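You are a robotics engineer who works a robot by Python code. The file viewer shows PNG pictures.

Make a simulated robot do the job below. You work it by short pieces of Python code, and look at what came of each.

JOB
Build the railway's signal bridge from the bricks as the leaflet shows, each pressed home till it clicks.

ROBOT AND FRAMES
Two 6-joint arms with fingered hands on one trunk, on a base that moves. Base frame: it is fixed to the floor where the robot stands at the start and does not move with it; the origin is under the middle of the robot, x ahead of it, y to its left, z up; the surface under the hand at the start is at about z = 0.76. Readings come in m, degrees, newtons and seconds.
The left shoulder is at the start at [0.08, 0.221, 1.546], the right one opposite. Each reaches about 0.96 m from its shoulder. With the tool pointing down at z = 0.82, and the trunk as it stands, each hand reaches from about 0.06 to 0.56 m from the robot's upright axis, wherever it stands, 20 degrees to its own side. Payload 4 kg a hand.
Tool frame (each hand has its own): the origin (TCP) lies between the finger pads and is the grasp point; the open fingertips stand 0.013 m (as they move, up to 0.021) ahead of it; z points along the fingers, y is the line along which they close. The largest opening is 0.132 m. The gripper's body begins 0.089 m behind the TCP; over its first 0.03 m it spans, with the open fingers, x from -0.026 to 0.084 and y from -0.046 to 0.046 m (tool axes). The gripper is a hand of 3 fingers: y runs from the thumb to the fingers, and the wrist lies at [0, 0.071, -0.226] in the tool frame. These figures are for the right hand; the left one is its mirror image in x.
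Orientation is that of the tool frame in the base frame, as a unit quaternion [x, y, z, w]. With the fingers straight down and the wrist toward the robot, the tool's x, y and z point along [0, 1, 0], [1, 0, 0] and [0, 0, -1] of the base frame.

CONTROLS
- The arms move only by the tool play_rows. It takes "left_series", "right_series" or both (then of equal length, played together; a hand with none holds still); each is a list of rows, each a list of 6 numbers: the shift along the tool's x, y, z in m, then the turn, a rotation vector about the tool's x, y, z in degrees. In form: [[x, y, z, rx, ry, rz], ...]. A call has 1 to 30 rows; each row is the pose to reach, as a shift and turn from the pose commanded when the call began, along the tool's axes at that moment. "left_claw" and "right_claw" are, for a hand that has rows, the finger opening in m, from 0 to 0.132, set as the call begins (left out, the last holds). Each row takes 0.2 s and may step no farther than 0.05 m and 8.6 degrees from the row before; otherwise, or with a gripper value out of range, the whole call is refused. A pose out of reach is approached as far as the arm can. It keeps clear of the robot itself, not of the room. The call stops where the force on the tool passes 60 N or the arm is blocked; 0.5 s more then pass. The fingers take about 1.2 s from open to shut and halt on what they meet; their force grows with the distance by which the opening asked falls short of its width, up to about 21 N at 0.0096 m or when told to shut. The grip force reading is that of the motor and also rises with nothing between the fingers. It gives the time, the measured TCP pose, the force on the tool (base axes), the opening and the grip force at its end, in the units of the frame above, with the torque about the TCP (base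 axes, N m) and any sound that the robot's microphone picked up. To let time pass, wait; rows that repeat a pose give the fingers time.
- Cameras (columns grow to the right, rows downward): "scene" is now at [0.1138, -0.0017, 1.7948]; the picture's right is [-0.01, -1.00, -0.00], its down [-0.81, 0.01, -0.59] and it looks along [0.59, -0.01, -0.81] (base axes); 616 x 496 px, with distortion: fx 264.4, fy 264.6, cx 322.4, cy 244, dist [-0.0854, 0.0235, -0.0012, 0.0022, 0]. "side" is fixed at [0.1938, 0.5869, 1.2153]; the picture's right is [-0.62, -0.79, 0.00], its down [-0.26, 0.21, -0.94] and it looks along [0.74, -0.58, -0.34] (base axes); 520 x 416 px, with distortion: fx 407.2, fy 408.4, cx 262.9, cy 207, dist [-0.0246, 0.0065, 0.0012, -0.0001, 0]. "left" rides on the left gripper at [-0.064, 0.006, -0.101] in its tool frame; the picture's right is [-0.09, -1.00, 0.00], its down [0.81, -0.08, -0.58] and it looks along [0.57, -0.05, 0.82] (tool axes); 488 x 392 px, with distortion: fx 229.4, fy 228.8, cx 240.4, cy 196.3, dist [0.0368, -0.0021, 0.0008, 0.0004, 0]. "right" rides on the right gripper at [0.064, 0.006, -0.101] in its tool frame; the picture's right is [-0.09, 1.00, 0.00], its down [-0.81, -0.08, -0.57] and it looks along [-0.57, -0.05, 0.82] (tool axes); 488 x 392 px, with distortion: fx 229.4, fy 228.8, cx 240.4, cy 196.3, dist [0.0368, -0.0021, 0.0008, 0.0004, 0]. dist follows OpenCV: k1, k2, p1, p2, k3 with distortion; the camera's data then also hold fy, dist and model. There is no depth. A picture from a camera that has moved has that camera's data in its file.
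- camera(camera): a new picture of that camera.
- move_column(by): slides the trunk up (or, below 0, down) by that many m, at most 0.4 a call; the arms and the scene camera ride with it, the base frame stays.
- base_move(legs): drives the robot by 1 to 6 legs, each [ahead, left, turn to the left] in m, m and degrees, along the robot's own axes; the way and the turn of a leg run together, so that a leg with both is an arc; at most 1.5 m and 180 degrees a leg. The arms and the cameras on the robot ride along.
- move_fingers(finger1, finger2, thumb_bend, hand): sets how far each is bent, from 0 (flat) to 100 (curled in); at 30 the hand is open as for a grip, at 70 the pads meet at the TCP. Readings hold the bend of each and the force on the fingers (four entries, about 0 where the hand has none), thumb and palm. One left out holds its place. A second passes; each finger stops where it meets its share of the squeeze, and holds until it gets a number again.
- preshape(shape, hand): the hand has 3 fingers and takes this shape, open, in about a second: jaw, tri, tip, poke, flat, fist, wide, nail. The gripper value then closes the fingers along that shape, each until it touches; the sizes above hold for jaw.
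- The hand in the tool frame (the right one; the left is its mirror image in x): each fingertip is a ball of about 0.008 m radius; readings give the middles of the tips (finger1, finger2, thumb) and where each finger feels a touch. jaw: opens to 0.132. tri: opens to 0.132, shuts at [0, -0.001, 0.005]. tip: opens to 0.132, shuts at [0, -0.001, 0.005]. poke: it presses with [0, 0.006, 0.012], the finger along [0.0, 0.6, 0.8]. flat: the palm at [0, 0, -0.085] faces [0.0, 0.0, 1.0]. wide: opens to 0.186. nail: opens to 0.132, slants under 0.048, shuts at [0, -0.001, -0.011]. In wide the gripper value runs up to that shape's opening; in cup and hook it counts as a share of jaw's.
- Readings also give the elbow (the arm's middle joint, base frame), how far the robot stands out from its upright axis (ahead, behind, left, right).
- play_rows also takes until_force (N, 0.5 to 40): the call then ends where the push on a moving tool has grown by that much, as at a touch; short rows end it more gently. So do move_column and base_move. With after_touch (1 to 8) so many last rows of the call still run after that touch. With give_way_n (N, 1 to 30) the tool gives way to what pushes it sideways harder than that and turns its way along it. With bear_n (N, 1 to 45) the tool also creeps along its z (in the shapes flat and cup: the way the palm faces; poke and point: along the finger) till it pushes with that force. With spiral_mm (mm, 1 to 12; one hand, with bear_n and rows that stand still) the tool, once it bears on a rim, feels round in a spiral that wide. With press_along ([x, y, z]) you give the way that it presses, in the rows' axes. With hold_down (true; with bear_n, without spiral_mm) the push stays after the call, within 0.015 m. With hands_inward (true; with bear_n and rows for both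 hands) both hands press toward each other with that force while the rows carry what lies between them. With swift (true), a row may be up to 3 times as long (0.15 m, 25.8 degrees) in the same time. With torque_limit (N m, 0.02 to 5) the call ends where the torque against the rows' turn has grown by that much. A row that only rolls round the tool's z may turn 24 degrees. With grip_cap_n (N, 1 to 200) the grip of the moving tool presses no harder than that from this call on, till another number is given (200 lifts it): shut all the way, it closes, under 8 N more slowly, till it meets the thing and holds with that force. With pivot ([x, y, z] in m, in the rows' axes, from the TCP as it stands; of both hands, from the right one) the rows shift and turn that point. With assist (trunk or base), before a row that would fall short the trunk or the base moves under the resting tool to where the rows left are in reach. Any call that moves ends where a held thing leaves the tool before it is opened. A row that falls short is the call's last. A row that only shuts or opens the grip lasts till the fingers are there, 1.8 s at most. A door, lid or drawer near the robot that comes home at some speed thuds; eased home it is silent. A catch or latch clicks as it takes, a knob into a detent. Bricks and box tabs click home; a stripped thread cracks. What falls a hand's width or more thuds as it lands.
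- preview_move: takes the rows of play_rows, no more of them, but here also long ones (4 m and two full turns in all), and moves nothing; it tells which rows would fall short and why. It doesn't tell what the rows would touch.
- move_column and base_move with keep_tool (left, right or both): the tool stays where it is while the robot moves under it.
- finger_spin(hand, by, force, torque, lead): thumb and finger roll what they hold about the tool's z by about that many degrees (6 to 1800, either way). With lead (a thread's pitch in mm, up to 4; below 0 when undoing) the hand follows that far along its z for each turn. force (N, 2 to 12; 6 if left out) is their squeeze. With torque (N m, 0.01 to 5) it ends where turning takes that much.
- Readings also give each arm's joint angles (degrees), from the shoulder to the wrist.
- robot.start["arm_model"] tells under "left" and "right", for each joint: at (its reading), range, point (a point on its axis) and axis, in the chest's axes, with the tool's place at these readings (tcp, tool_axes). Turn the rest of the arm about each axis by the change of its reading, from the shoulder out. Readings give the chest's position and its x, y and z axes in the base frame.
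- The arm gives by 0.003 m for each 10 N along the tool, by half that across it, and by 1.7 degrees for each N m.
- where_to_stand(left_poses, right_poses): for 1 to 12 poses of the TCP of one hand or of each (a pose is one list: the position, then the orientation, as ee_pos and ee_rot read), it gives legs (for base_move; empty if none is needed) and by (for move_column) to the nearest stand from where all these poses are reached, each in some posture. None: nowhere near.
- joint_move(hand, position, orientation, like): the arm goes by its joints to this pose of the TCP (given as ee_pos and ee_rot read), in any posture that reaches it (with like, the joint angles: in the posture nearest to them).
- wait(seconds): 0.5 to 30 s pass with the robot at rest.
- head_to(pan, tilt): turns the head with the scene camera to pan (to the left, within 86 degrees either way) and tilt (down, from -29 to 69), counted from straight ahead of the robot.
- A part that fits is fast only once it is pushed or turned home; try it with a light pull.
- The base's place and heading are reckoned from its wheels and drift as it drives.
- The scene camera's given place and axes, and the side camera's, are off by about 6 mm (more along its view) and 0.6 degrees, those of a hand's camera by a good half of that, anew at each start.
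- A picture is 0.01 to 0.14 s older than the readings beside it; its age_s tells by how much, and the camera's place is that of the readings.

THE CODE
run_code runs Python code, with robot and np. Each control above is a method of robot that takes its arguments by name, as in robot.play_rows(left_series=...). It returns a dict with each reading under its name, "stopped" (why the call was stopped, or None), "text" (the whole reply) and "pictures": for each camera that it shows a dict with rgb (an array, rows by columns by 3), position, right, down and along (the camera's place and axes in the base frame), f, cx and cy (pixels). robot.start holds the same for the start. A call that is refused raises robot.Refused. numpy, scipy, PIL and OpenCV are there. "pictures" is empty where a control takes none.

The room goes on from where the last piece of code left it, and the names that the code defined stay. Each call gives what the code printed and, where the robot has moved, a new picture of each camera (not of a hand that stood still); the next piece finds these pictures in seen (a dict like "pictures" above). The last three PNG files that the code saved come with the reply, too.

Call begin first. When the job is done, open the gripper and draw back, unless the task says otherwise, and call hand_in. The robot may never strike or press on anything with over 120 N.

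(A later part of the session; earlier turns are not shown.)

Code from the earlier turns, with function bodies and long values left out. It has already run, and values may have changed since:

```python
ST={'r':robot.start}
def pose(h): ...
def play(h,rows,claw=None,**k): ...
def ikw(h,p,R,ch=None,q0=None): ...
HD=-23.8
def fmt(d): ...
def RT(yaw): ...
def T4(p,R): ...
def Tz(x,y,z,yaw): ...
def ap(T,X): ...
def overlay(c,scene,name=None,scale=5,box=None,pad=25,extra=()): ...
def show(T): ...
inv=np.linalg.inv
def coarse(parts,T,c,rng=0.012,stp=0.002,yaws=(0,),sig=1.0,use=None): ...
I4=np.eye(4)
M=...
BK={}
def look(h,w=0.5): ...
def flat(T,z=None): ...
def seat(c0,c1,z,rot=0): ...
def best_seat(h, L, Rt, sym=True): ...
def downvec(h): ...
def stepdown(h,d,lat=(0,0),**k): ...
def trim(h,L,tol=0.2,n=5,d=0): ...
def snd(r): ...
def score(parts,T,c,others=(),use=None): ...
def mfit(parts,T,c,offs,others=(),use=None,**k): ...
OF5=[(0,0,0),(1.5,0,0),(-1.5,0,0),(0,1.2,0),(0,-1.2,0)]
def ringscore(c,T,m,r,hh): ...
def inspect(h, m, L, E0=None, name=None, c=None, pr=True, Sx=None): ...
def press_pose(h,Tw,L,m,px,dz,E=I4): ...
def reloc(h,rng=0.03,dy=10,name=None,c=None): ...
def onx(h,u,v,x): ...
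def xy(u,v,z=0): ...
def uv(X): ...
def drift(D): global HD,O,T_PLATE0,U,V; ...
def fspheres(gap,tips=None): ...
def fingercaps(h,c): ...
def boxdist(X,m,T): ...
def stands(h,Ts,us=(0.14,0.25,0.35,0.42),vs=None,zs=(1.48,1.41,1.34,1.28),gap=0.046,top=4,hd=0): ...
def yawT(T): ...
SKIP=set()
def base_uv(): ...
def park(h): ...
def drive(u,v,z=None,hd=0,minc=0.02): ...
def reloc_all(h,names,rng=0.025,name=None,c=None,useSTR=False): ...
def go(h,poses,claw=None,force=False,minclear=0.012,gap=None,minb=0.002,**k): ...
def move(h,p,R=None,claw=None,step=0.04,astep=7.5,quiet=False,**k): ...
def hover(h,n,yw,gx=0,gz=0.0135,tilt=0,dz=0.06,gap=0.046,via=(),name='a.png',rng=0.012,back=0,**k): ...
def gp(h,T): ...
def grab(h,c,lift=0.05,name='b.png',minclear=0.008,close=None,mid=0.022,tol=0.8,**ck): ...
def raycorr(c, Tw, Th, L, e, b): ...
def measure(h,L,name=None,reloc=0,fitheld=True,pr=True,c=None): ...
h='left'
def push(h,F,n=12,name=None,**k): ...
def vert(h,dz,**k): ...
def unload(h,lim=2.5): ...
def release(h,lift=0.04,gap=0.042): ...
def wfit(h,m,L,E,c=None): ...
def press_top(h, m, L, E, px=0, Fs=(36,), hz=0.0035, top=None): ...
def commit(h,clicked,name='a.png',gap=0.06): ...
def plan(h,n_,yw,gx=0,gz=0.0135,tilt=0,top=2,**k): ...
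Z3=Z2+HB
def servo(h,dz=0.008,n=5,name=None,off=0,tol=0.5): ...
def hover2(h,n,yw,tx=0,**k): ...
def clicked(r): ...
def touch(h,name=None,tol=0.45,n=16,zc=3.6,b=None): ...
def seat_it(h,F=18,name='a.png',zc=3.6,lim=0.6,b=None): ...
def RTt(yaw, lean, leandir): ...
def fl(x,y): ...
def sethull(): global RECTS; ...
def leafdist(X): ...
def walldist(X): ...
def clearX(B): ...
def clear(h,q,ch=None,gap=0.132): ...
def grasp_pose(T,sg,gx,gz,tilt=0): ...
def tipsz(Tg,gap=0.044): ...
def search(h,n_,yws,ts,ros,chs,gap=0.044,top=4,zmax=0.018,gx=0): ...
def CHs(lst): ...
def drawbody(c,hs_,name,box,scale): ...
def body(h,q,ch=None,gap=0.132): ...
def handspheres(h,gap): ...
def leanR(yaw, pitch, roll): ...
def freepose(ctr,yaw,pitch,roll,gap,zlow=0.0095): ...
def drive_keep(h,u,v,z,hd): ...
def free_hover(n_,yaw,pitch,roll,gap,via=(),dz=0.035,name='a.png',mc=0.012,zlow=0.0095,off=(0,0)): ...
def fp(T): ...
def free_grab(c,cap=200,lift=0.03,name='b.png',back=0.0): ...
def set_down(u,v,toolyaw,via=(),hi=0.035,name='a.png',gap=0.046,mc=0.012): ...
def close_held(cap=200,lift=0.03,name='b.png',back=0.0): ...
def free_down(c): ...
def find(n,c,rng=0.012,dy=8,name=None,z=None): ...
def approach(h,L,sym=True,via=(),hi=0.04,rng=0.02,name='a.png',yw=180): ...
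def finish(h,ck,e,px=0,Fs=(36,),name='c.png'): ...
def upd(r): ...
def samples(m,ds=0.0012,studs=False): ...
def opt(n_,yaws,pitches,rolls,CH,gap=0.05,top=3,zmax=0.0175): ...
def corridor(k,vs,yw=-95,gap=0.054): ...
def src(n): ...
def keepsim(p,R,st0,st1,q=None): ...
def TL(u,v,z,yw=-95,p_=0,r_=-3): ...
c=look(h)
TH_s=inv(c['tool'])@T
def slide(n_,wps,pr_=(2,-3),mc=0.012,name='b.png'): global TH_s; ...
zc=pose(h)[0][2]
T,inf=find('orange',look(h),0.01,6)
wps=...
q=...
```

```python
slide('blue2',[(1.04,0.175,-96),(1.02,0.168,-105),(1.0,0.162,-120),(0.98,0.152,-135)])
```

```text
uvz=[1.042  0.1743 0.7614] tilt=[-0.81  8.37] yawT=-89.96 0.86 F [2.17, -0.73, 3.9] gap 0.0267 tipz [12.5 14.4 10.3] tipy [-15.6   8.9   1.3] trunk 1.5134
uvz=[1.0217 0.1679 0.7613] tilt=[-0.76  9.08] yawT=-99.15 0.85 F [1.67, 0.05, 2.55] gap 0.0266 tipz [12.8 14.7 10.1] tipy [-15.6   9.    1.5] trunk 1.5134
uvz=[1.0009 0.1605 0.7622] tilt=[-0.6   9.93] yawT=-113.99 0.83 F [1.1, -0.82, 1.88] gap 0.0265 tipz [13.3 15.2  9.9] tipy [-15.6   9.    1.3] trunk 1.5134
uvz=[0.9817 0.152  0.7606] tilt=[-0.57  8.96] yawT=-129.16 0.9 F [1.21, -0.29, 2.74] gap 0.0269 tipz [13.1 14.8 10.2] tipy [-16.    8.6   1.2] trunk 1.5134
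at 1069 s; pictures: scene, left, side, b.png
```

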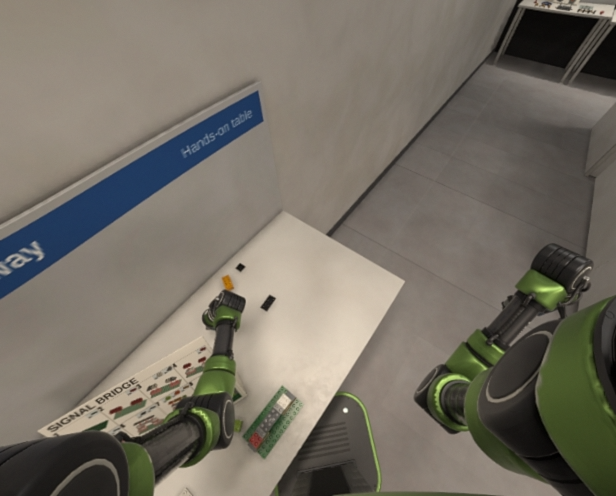

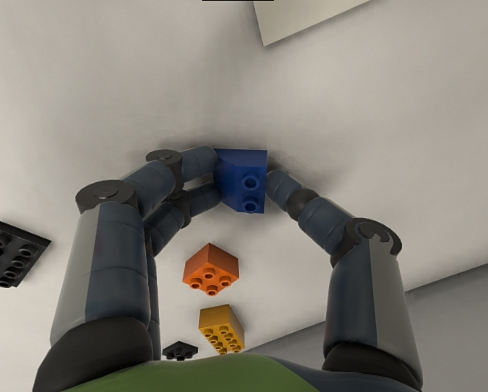

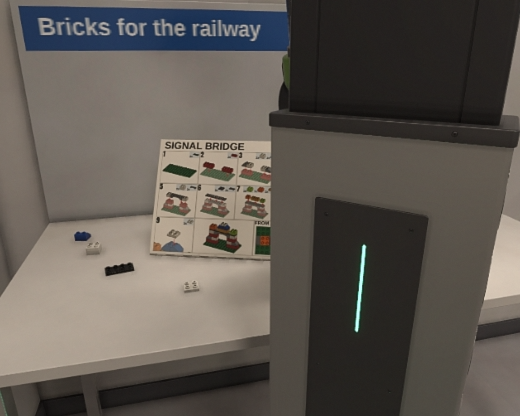

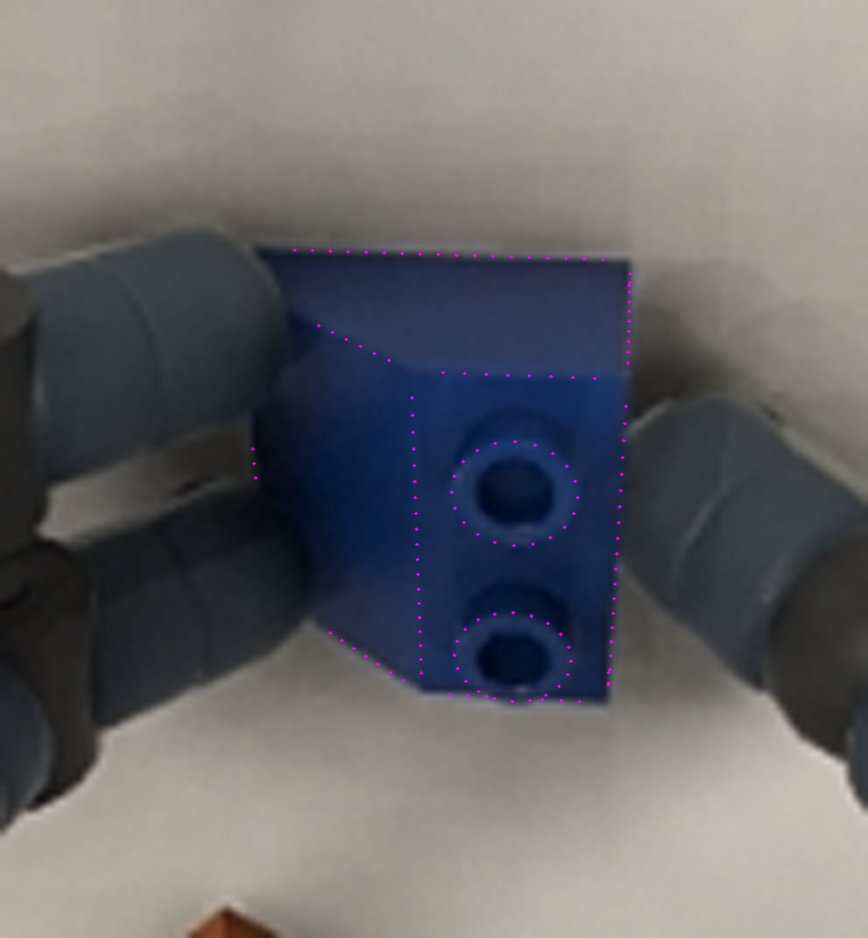

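```python
slide('blue2',[(0.96,0.138,-148),(0.935,0.124,-162),(0.915,0.118,-180),(0.905,0.118,-200),(0.90,0.12,-222)])
print(ST['r'][h+'_joint angles'])
```

```text
uvz=[0.9609 0.1378 0.7619] tilt=[-0.46 10.22] yawT=-141.92 0.91 F [0.95, -0.05, 2.13] gap 0.0271 tipz [13.8 15.2  9.8] tipy [-15.7   8.9   1.2] trunk 1.5134
uvz=[0.9361 0.1217 0.762 ] tilt=[-0.3  10.25] yawT=-156.43 0.9 F [1.72, 0.18, 3.17] gap 0.0269 tipz [14.4 15.1  9.6] tipy [-15.4   9.2   1.1] trunk 1.5145
uvz=[0.9156 0.1151 0.7613] tilt=[-0.08  9.99] yawT=-174.41 0.96 F [2.03, -0.67, 3.27] gap 0.027 tipz [14.5 14.9  9.7] tipy [-15.5   9.1   1.1] trunk 1.5145
uvz=[0.903  0.1174 0.7621] tilt=[-0.22 10.4 ] yawT=165.97 0.89 F [0.1, -0.76, 1.51] gap 0.0267 tipz [15.4 15.3  9.6] tipy [-15.    8.9   1.3] trunk 1.5145
PATH CHECK left False 0.0 leaf=-0.002 back=0.233 wall=0.613 table=0.004 bricks=0.065 [  -0.3401  -10.5735    0.       83.01     -1.7158  -29.5648 -172.    ] 29.564821123619094
Traceback (most recent call last):
  File "code127", line 1, in <module>
    slide('blue2',[(0.96,0.138,-148),(0.935,0.124,-162),(0.915,0.118,-180),(0.905,0.118,-200),(0.90,0.12,-222)])
    ~~~~~^^^^^^^^^^^^^^^^^^^^^^^^^^^^^^^^^^^^^^^^^^^^^^^^^^^^^^^^^^^^^^^^^^^^^^^^^^^^^^^^^^^^^^^^^^^^^^^^^^^^^^^
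  File "code123", line 7, in slide
    p,R=pose(h);go(h,[(xy(u,v,p[2]),leanR(yw,*pr_))],step=0.004,astep=2,minclear=mc,gap=0.03)
                ~~^^^^^^^^^^^^^^^^^^^^^^^^^^^^^^^^^^^^^^^^^^^^^^^^^^^^^^^^^^^^^^^^^^^^^^^^^^^
  File "code45", line 8, in go
    if not force:raise RuntimeError('path refused')
                 ^^^^^^^^^^^^^^^^^^^^^^^^^^^^^^^^^^
RuntimeError: path refused
at 1080 s; pictures: scene, left, side, b.png
```

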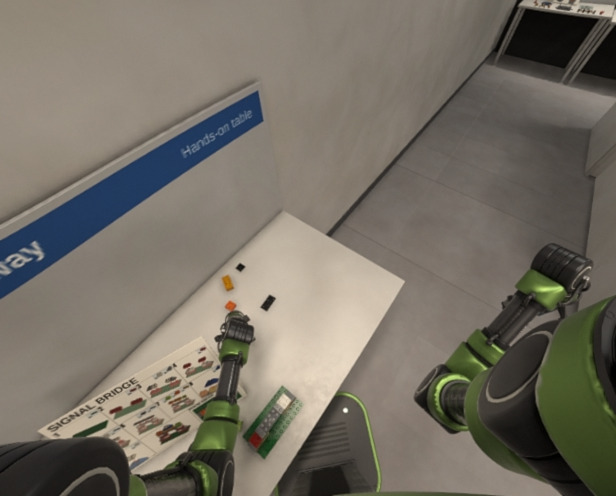

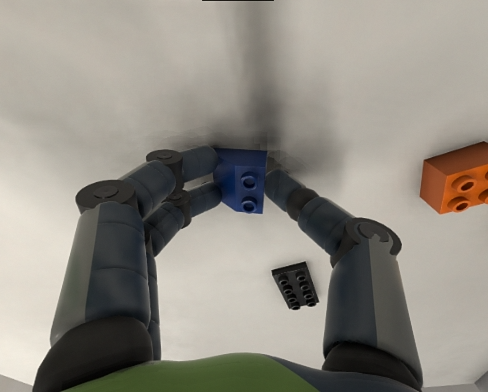

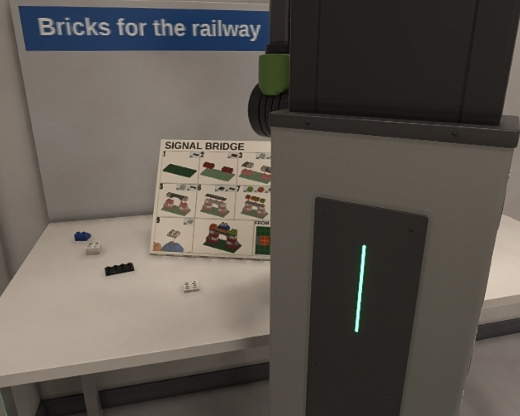

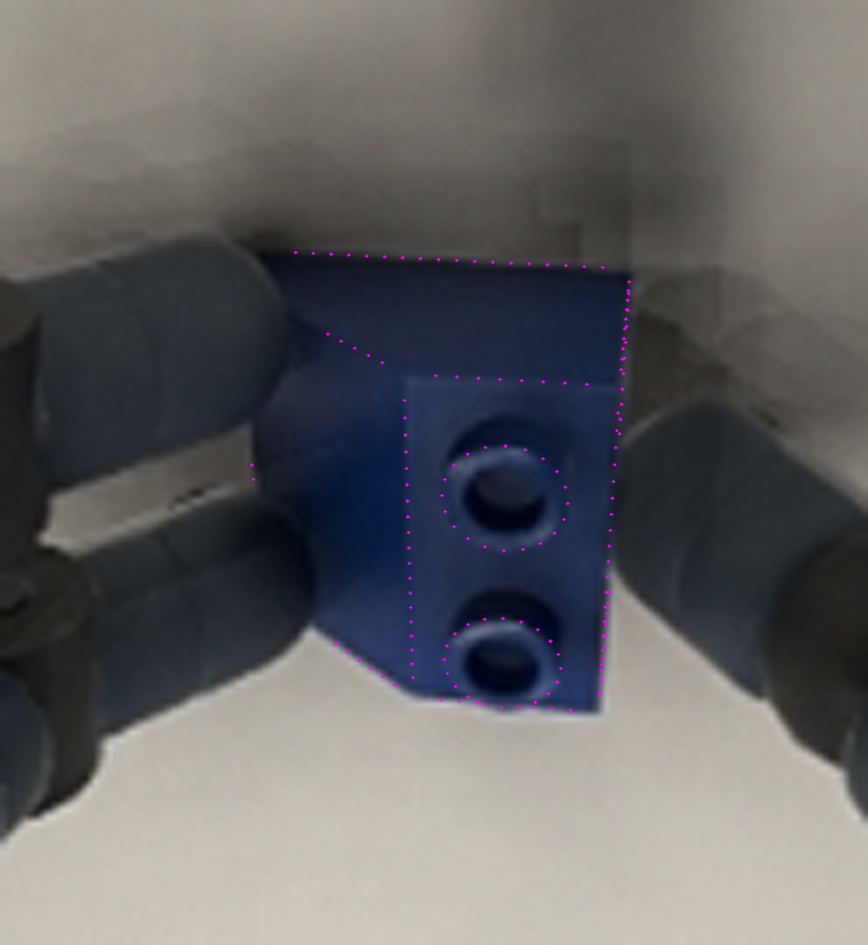

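```python
r=play(h,[[0]*6]*6,0.046,grip_cap_n=200);print(snd(r),r[h+'_mean force']);r=vert(h,0.05,step=0.008)
c=look(h);T,inf=find('blue2',c,0.006,6,'a.png');BK['blue2']['T']=T
go(h,[(xy(0.93,0.10,0.86),RT(-165))])
c=look(h)
for n_ in('blue2','orange','yellow','blackR','black22'):
    try:
        T,inf=find(n_,c,0.008,6)
        if inf['inl']>0.65 and inf['n']>60:BK[n_]['T']=T
    except Exception as e:print(n_,e)
overlay(c,[(M[BK[n]['k']],BK[n]['T']) for n in('blue2','orange','yellow','blackR','black22')],'b.png',2.2,box=(0,0,488,392));
```

```text
[] [0.04, -0.07, 0.27]
blue2 uvz=[0.9012 0.1184 0.7605] tilt=[0. 0.] yawT=166.38 0.78 163 moved 2.0 mm
blue2 uvz=[0.9015 0.1181 0.7605] tilt=[0. 0.] yawT=165.79 0.92 165 moved 0.4 mm
orange uvz=[1.0324 0.0785 0.7605] tilt=[0. 0.] yawT=96.35 0.97 119 moved 5.7 mm
yellow list index out of range
blackR uvz=[ 0.9226 -0.0213  0.7605] tilt=[0. 0.] yawT=96.27 0.94 109 moved 5.3 mm
black22 uvz=[ 1.1329 -0.0736  0.7605] tilt=[0. 0.] yawT=92.79 0.92 73 moved 5.7 mm
at 1087 s; pictures: scene, left, side, a.png, b.png
```

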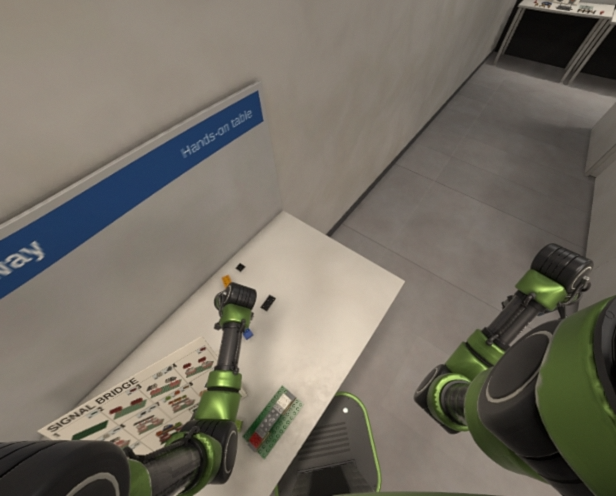

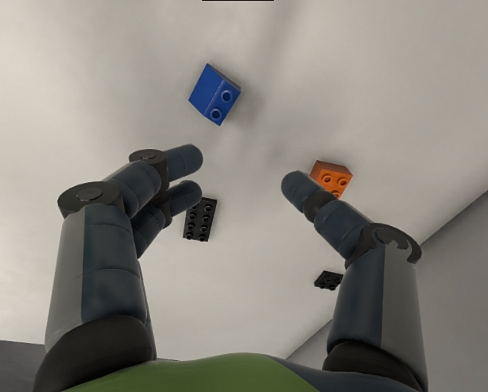

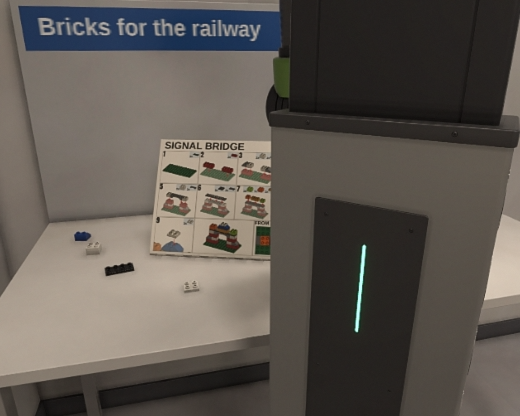

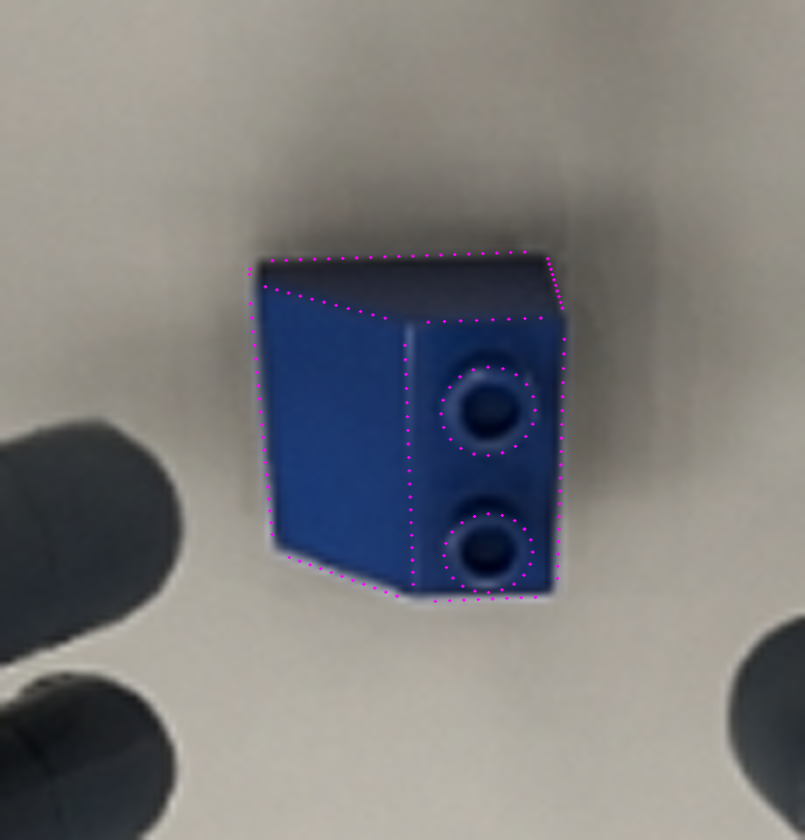

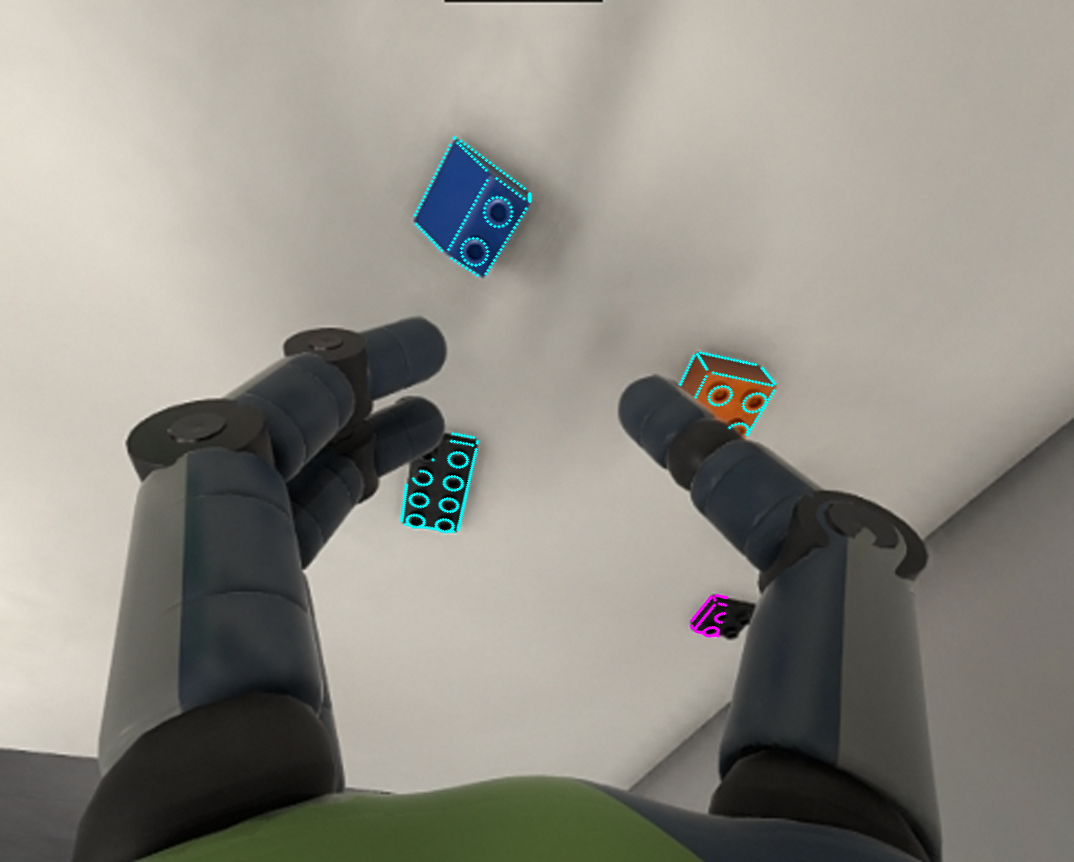

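```python
keep={n:BK[n]['T'].copy() for n in('blue2','orange','blackR','black22')}
c0=BK['blue1']['T'][:3,3];G_=Tz(c0[0],c0[1],0,0);drift(G_@Tz(0,0,0,0.38)@inv(G_))
for n in keep:print(n,uv(BK[n]['T'][:3,3]),uv(keep[n][:3,3]));BK[n]['T']=keep[n]
res=plan(h,'w4',-100,top=4,us=(0.2,0.28,0.35,0.42),vs=(0.36,0.45,0.55),zs=(1.48,1.42,1.36))
res=plan(h,'w4',-186,top=4,us=(0.2,0.28,0.35,0.42),vs=(0.45,0.55,0.65),zs=(1.48,1.42,1.36))
print(base_uv(),HD)
```

```text
blue2 [0.9015 0.1181 0.7605] [0.8967 0.1192 0.7605]
orange [1.0324 0.0785 0.7605] [1.0274 0.0787 0.7605]
blackR [ 0.9226 -0.0213  0.7605] [ 0.9169 -0.0204  0.7605]
black22 [ 1.1329 -0.0736  0.7605] [ 1.1269 -0.0741  0.7605]
left w4 -96 tilt 0
  u=0.28 v=0.45 z=1.36 margin=28 leaf=0.067 back=0.212 wall=0.224 table=0.006 bricks=0.066 [   6.   36.    0.   59.  -39.  -87. -102.]
  u=0.35 v=0.36 z=1.42 margin=34 leaf=0.066 back=0.212 wall=0.224 table=0.006 bricks=0.066 [  16.   26.    0.   65.  -38.  -77. -108.]
  u=0.35 v=0.36 z=1.36 margin=30 leaf=0.065 back=0.209 wall=0.224 table=0.006 bricks=0.066 [  16.   27.    0.   75.  -37.  -85. -114.]
  u=0.35 v=0.45 z=1.42 margin=30 leaf=0.067 back=0.212 wall=0.224 table=0.006 bricks=0.066 [   6.   23.    0.   70.  -39.  -85. -102.]
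left w4 174 tilt 0
(array([0.4326, 0.2798]), -71.4) -26.174110997267388
at 1087 s; pictures: none, as the robot has not moved
```

```python
go(h,[(xy(0.86,0.06,0.94),RT(-155)),(xy(0.76,0.12,0.96),RT(-155))])
drive_keep(h,0.28,0.30,1.50,-45)
go(h,[(xy(0.70,0.30,0.96),RT(-150))])
drive_keep(h,0.26,0.36,1.43,0)
```

```text
keep check 3 leaf=0.093 back=0.369 wall=0.592 table=0.187 bricks=0.144
Traceback (most recent call last):
  File "code130", line 2, in <module>
    drive_keep(h,0.28,0.30,1.50,-45)
    ~~~~~~~~~~^^^^^^^^^^^^^^^^^^^^^^
  File "code69", line 9, in drive_keep
    if mm<4 or min(cl.values())<0.02:raise RuntimeError('refused')
                                     ^^^^^^^^^^^^^^^^^^^^^^^^^^^^^
RuntimeError: refused
at 1089 s; pictures: scene, left, side
```

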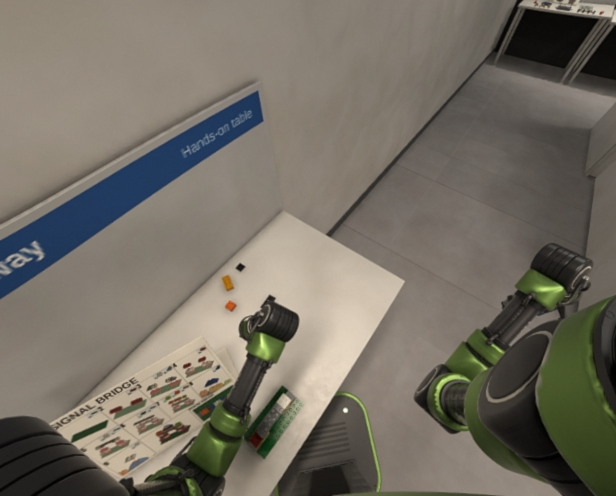

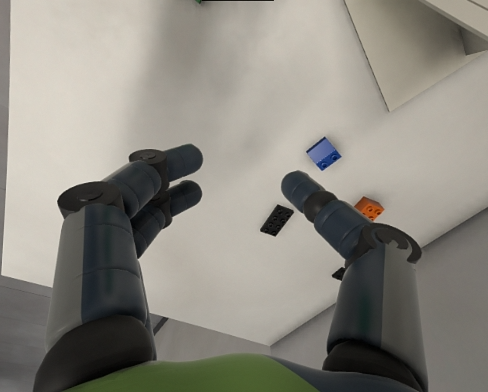

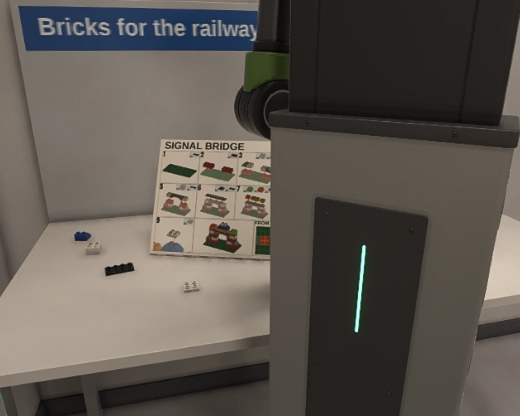

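```python
drive(0.26,0.34,None,-45)
drive(0.26,0.36,1.44,0)
print(uv(pose(h)[0]),yawT(T4(*pose(h))),ST['r'][h+'_joint angles'])
```

```text
stand (array([0.2594, 0.3374]), -71.4) 1.5142
stand (array([0.2625, 0.3651]), -25.8) 1.4395
[0.612  0.4851 0.8858] -109.25959157770511 [-34.2, -12.8, 0.0, 116.9, -41.4, -109.9, -88.0]
at 1096 s; pictures: scene, right, left, side
```

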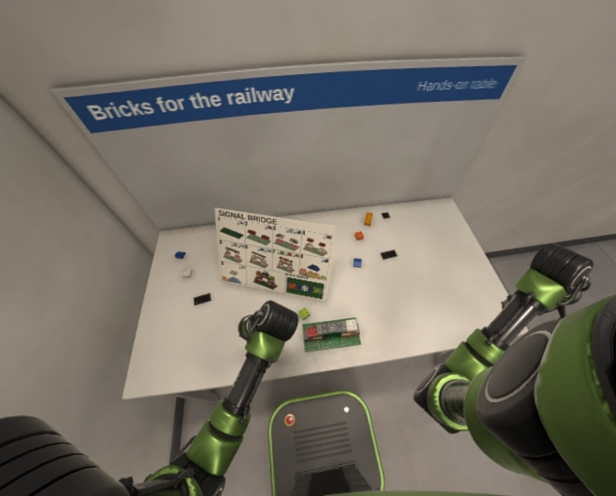

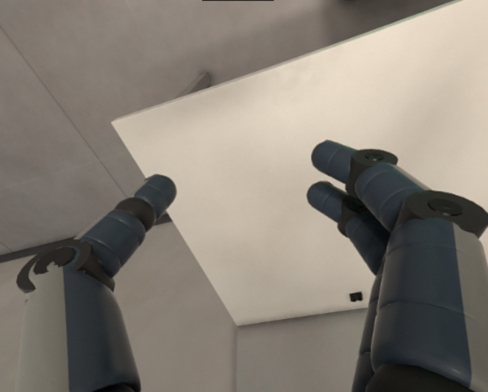

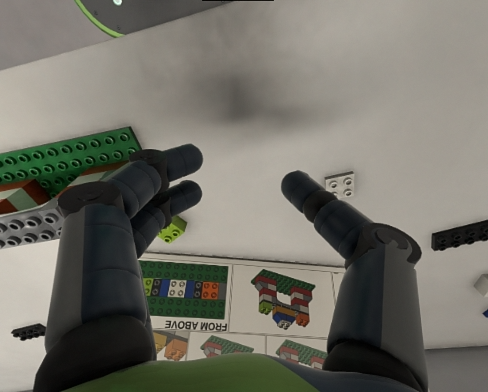

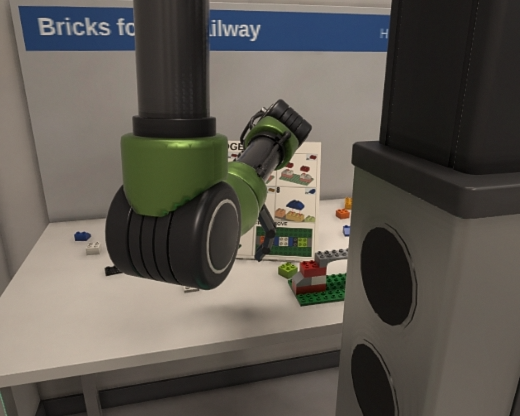

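```python
go(h,[(xy(0.80,0.74,0.89),RT(-105))])
drive_keep(h,0.33,0.40,1.42,0)
go(h,[(xy(0.87,0.79,0.87),RT(-100))])
c=reloc_all(h,['blackL','w4','blue1'],name='b.png')
c=hover2(h,'w4',-96,tx=-0.002,gz=0.0125)
```

```text
keep check 26 leaf=0.145 back=0.374 wall=0.283 table=0.114 bricks=0.105
[]
stand [0.3342 0.4002] 0.3 1.4211 tool [0.7983 0.7405 0.8881] [8.0, -0.3, 0.0, 107.8, -36.0, -89.3, -119.0]
map shift [-0.4  4.5  0.   0.   0.   0.6] 0.69 539
w4 uvz=[0.9603 0.8007 0.7605] tilt=[0. 0.] yawT=173.75 0.81 198 moved 0.5 mm
at 1105 s; pictures: scene, right, left, side, b.png, a.png
```

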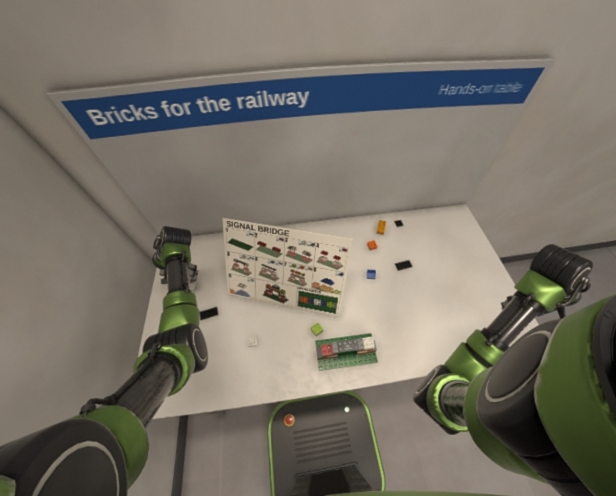

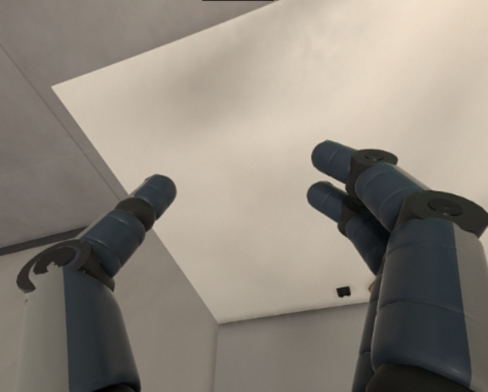

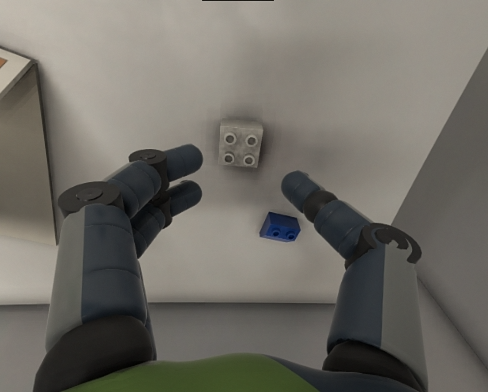

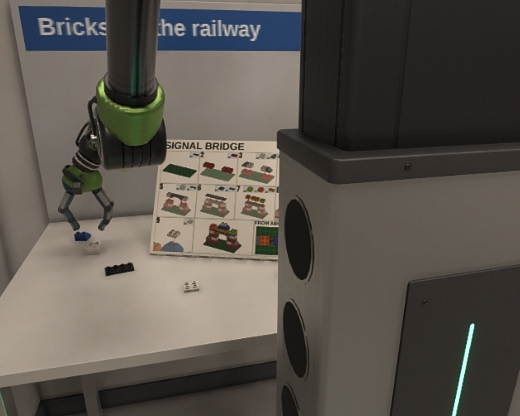

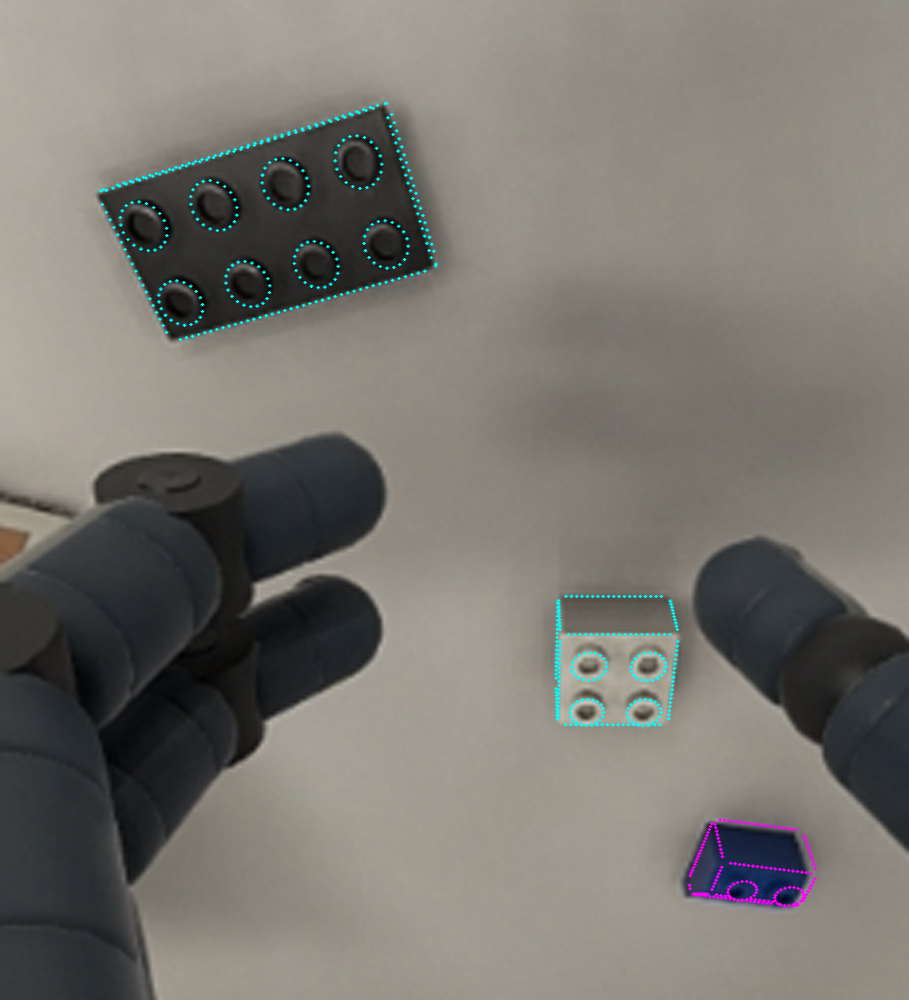

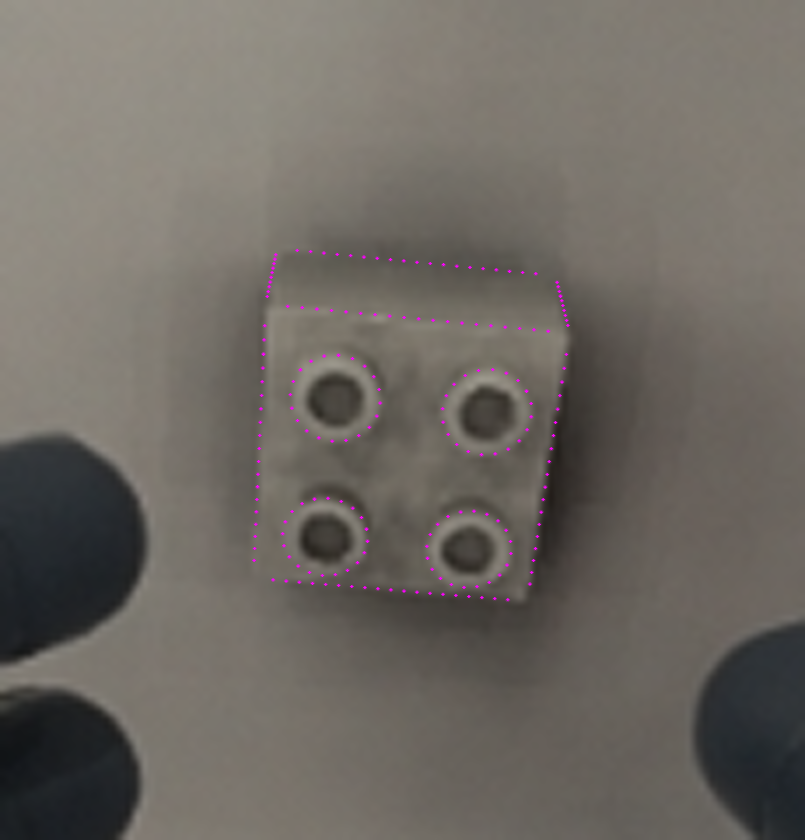

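```python
grab(h,c,tol=0.7)
go(h,[(xy(0.86,0.78,0.90),RT(-105)),(xy(0.72,0.66,0.93),RT(-135))])
drive_keep(h,0.15,0.42,1.42,0)
L=approach(h,seat(1,2,Z3),via=[T4(xy(0.64,0.48,0.93),RT(-170))],name='a.png')
```

```text
w4 uvz=[0.961  0.7998 0.7605] tilt=[0. 0.] yawT=173.73 0.92 202 moved 1.1 mm
at grasp [ 0.1  0.7 -0.5  0.  -0.   0. ] [1.0, 0.1, -0.5]
gap=0.0299 gf=20.9 ff=[9.8, 9.8, 0.0, 0.0, 19.5, 0.0] tips=[[-0.0123, 0.0225, 0.0054], [0.0123, 0.022, 0.0051], [-0.0005, -0.0219, 0.0026]] F=[-0.1, -0.3, 0.1] []
held [ 0.79  0.87 -0.03  2.22 -0.46  0.34] 0.93 98 0.0299 []
keep check 17 leaf=0.204 back=0.433 wall=0.360 table=0.155 bricks=0.148
[]
stand [0.1459 0.4193] -0.1 1.4214 tool [0.7202 0.6593 0.9284] [-3.2, 11.2, 0.0, 100.8, -28.8, -83.7, -135.5]
err [ 0.69 -4.19 40.16  0.06  0.46  0.85] inl 0.87 877 0.94 zpl 0.7606 F [-0.2, -0.58, 0.39]
map shift [ 1.5 -4.6  0.   0.   0.  -0.9]
at 1125 s; pictures: scene, right, left, side, b.png, a.png
```

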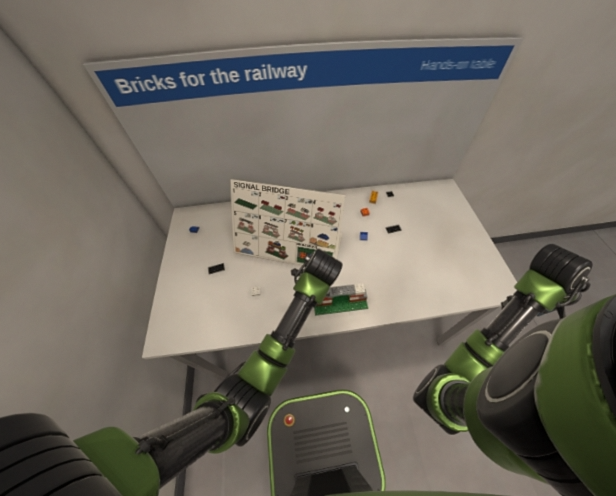

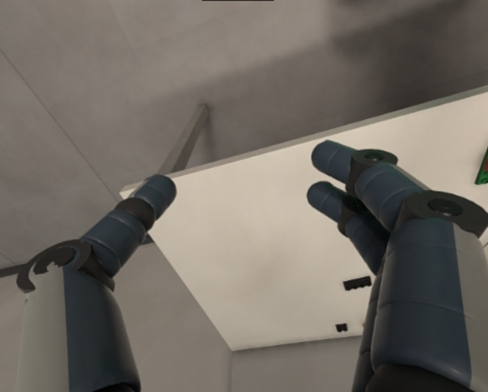

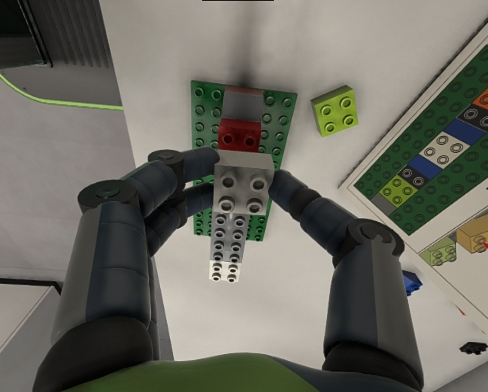

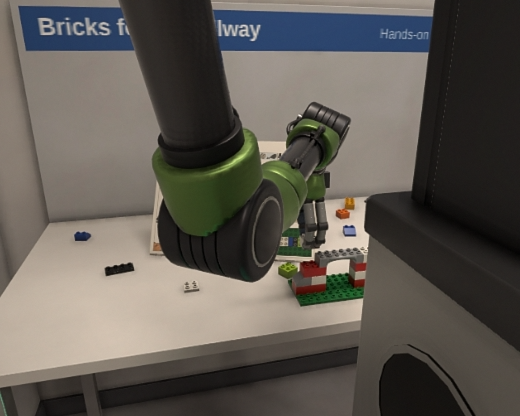

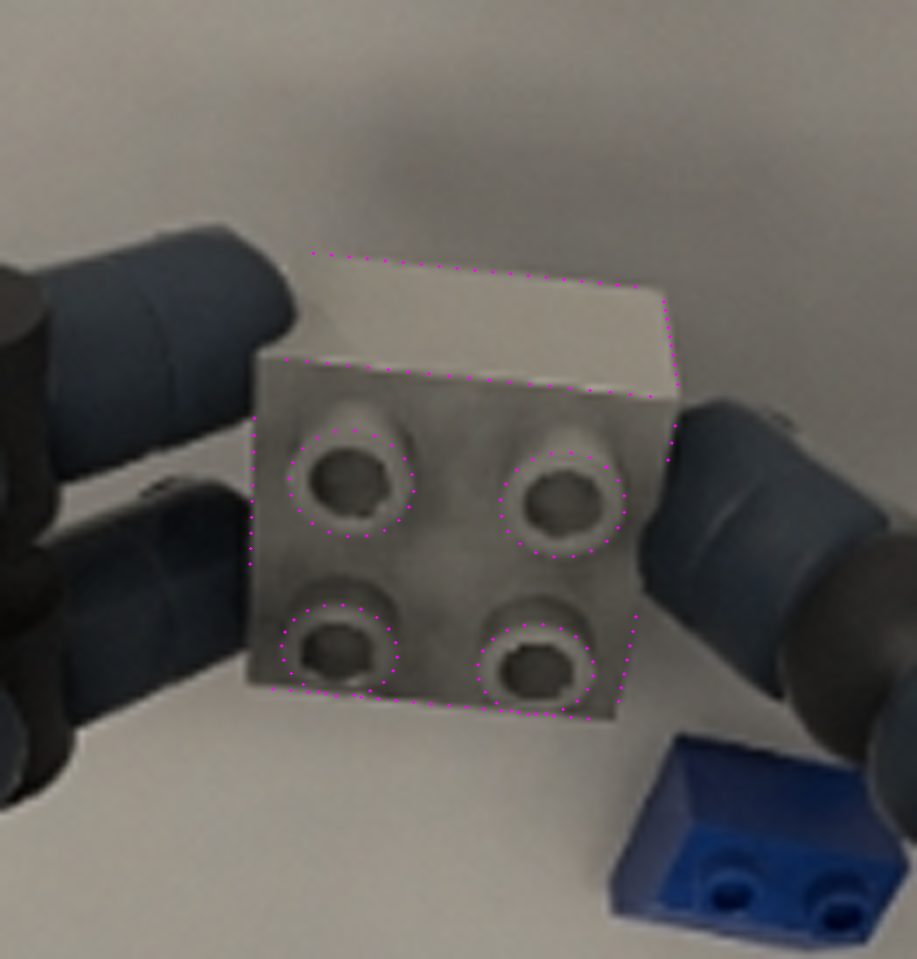

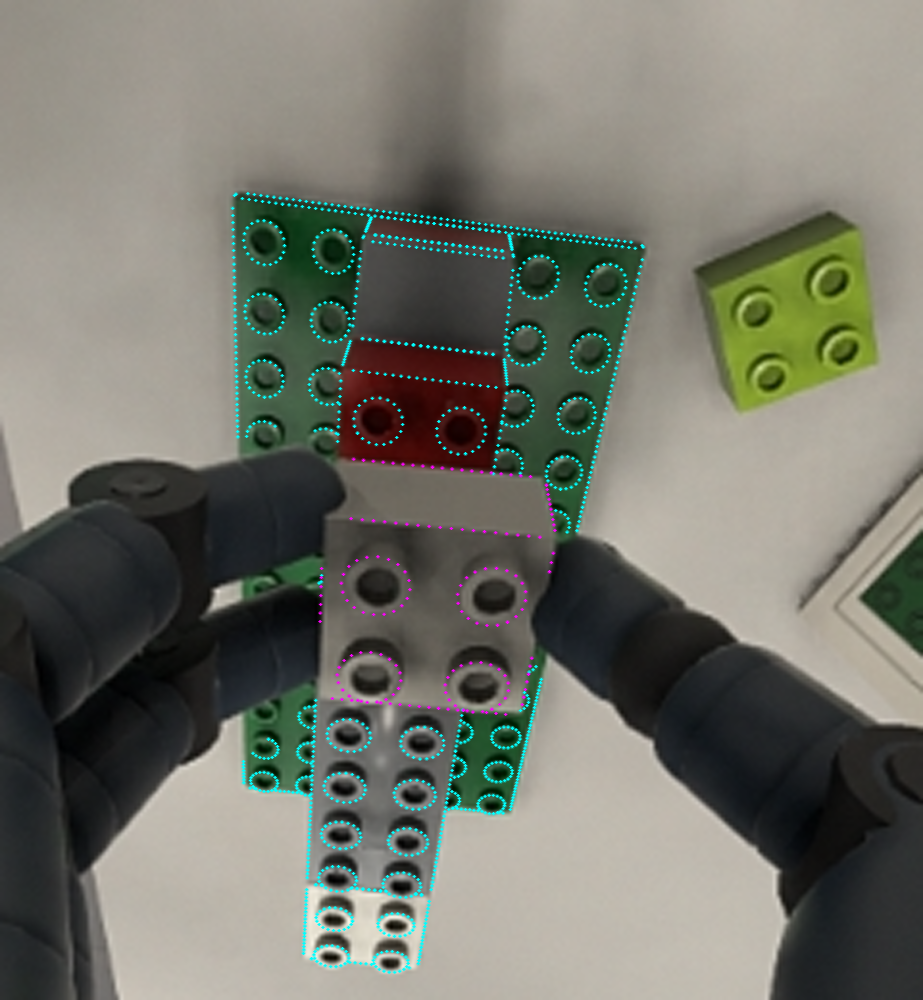

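```python
servo(h,0.029,off=-1.3)
servo(h,0.007,off=-1.0,tol=0.7)
ck,e=seat_it(h,F=18,b=-0.3);print(ck)
```

```text
err [ 0.9  -4.23 40.02  0.17  0.48  0.98] inl 0.87 863 0.97 zpl 0.7607 F [0.06, -0.09, 0.03]
err [ 1.89  0.34 30.33  0.3  -0.08  0.17] inl 0.89 915 0.96 zpl 0.7600 F [-0.04, 0.0, -0.08]
err [ 1.3  -0.1  29.44 -0.08 -0.11  0.27] inl 0.9 918 0.95 zpl 0.7600 F [-0.06, -0.07, -0.02]
err [ 1.32 -0.09 29.44 -0.02 -0.13  0.33] inl 0.9 918 0.97 zpl 0.7599 F [0.12, 0.38, 0.01]
err [ 2.01 -0.49  7.19  0.08 -0.25 -0.22] inl 0.87 974 0.99 zpl 0.7597 F [0.05, 0.15, -0.08]
err [ 0.99 -0.58  7.36 -0.25  0.23  0.36] inl 0.89 971 1.0 zpl 0.7603 F [-0.27, 0.28, -0.48]
(-0.22 0.33 6.0|0.1) (-0.20 0.34 6.0|-0.0) (-0.16 0.47 4.5|-0.4) (-0.16 0.46 4.6|-0.2) (-0.18 0.48 4.5|-0.1) (-0.54 -0.23 4.9|-0.0) (-0.10 -0.18 3.6|0.0) (-0.10 -0.18 3.1|0.5) (-0.16 -0.15 2.7|2.9)
touch [-0.16 -0.15  2.69  0.07  0.24  0.28] F 2.9
corrected [ 0.19 -0.1 ]
   >> 1148.9 heard: click
push 18 ['heard: click'] [0.01, 1.83, 14.6] 0.0316
err [-0.35 -0.04 -0.9  -0.5  -0.31  0.08] inl 0.88 1001 0.99 zpl 0.7599 F [-0.19, 2.5, 18.57]
True
at 1149 s; pictures: scene, left, side, a.png
```

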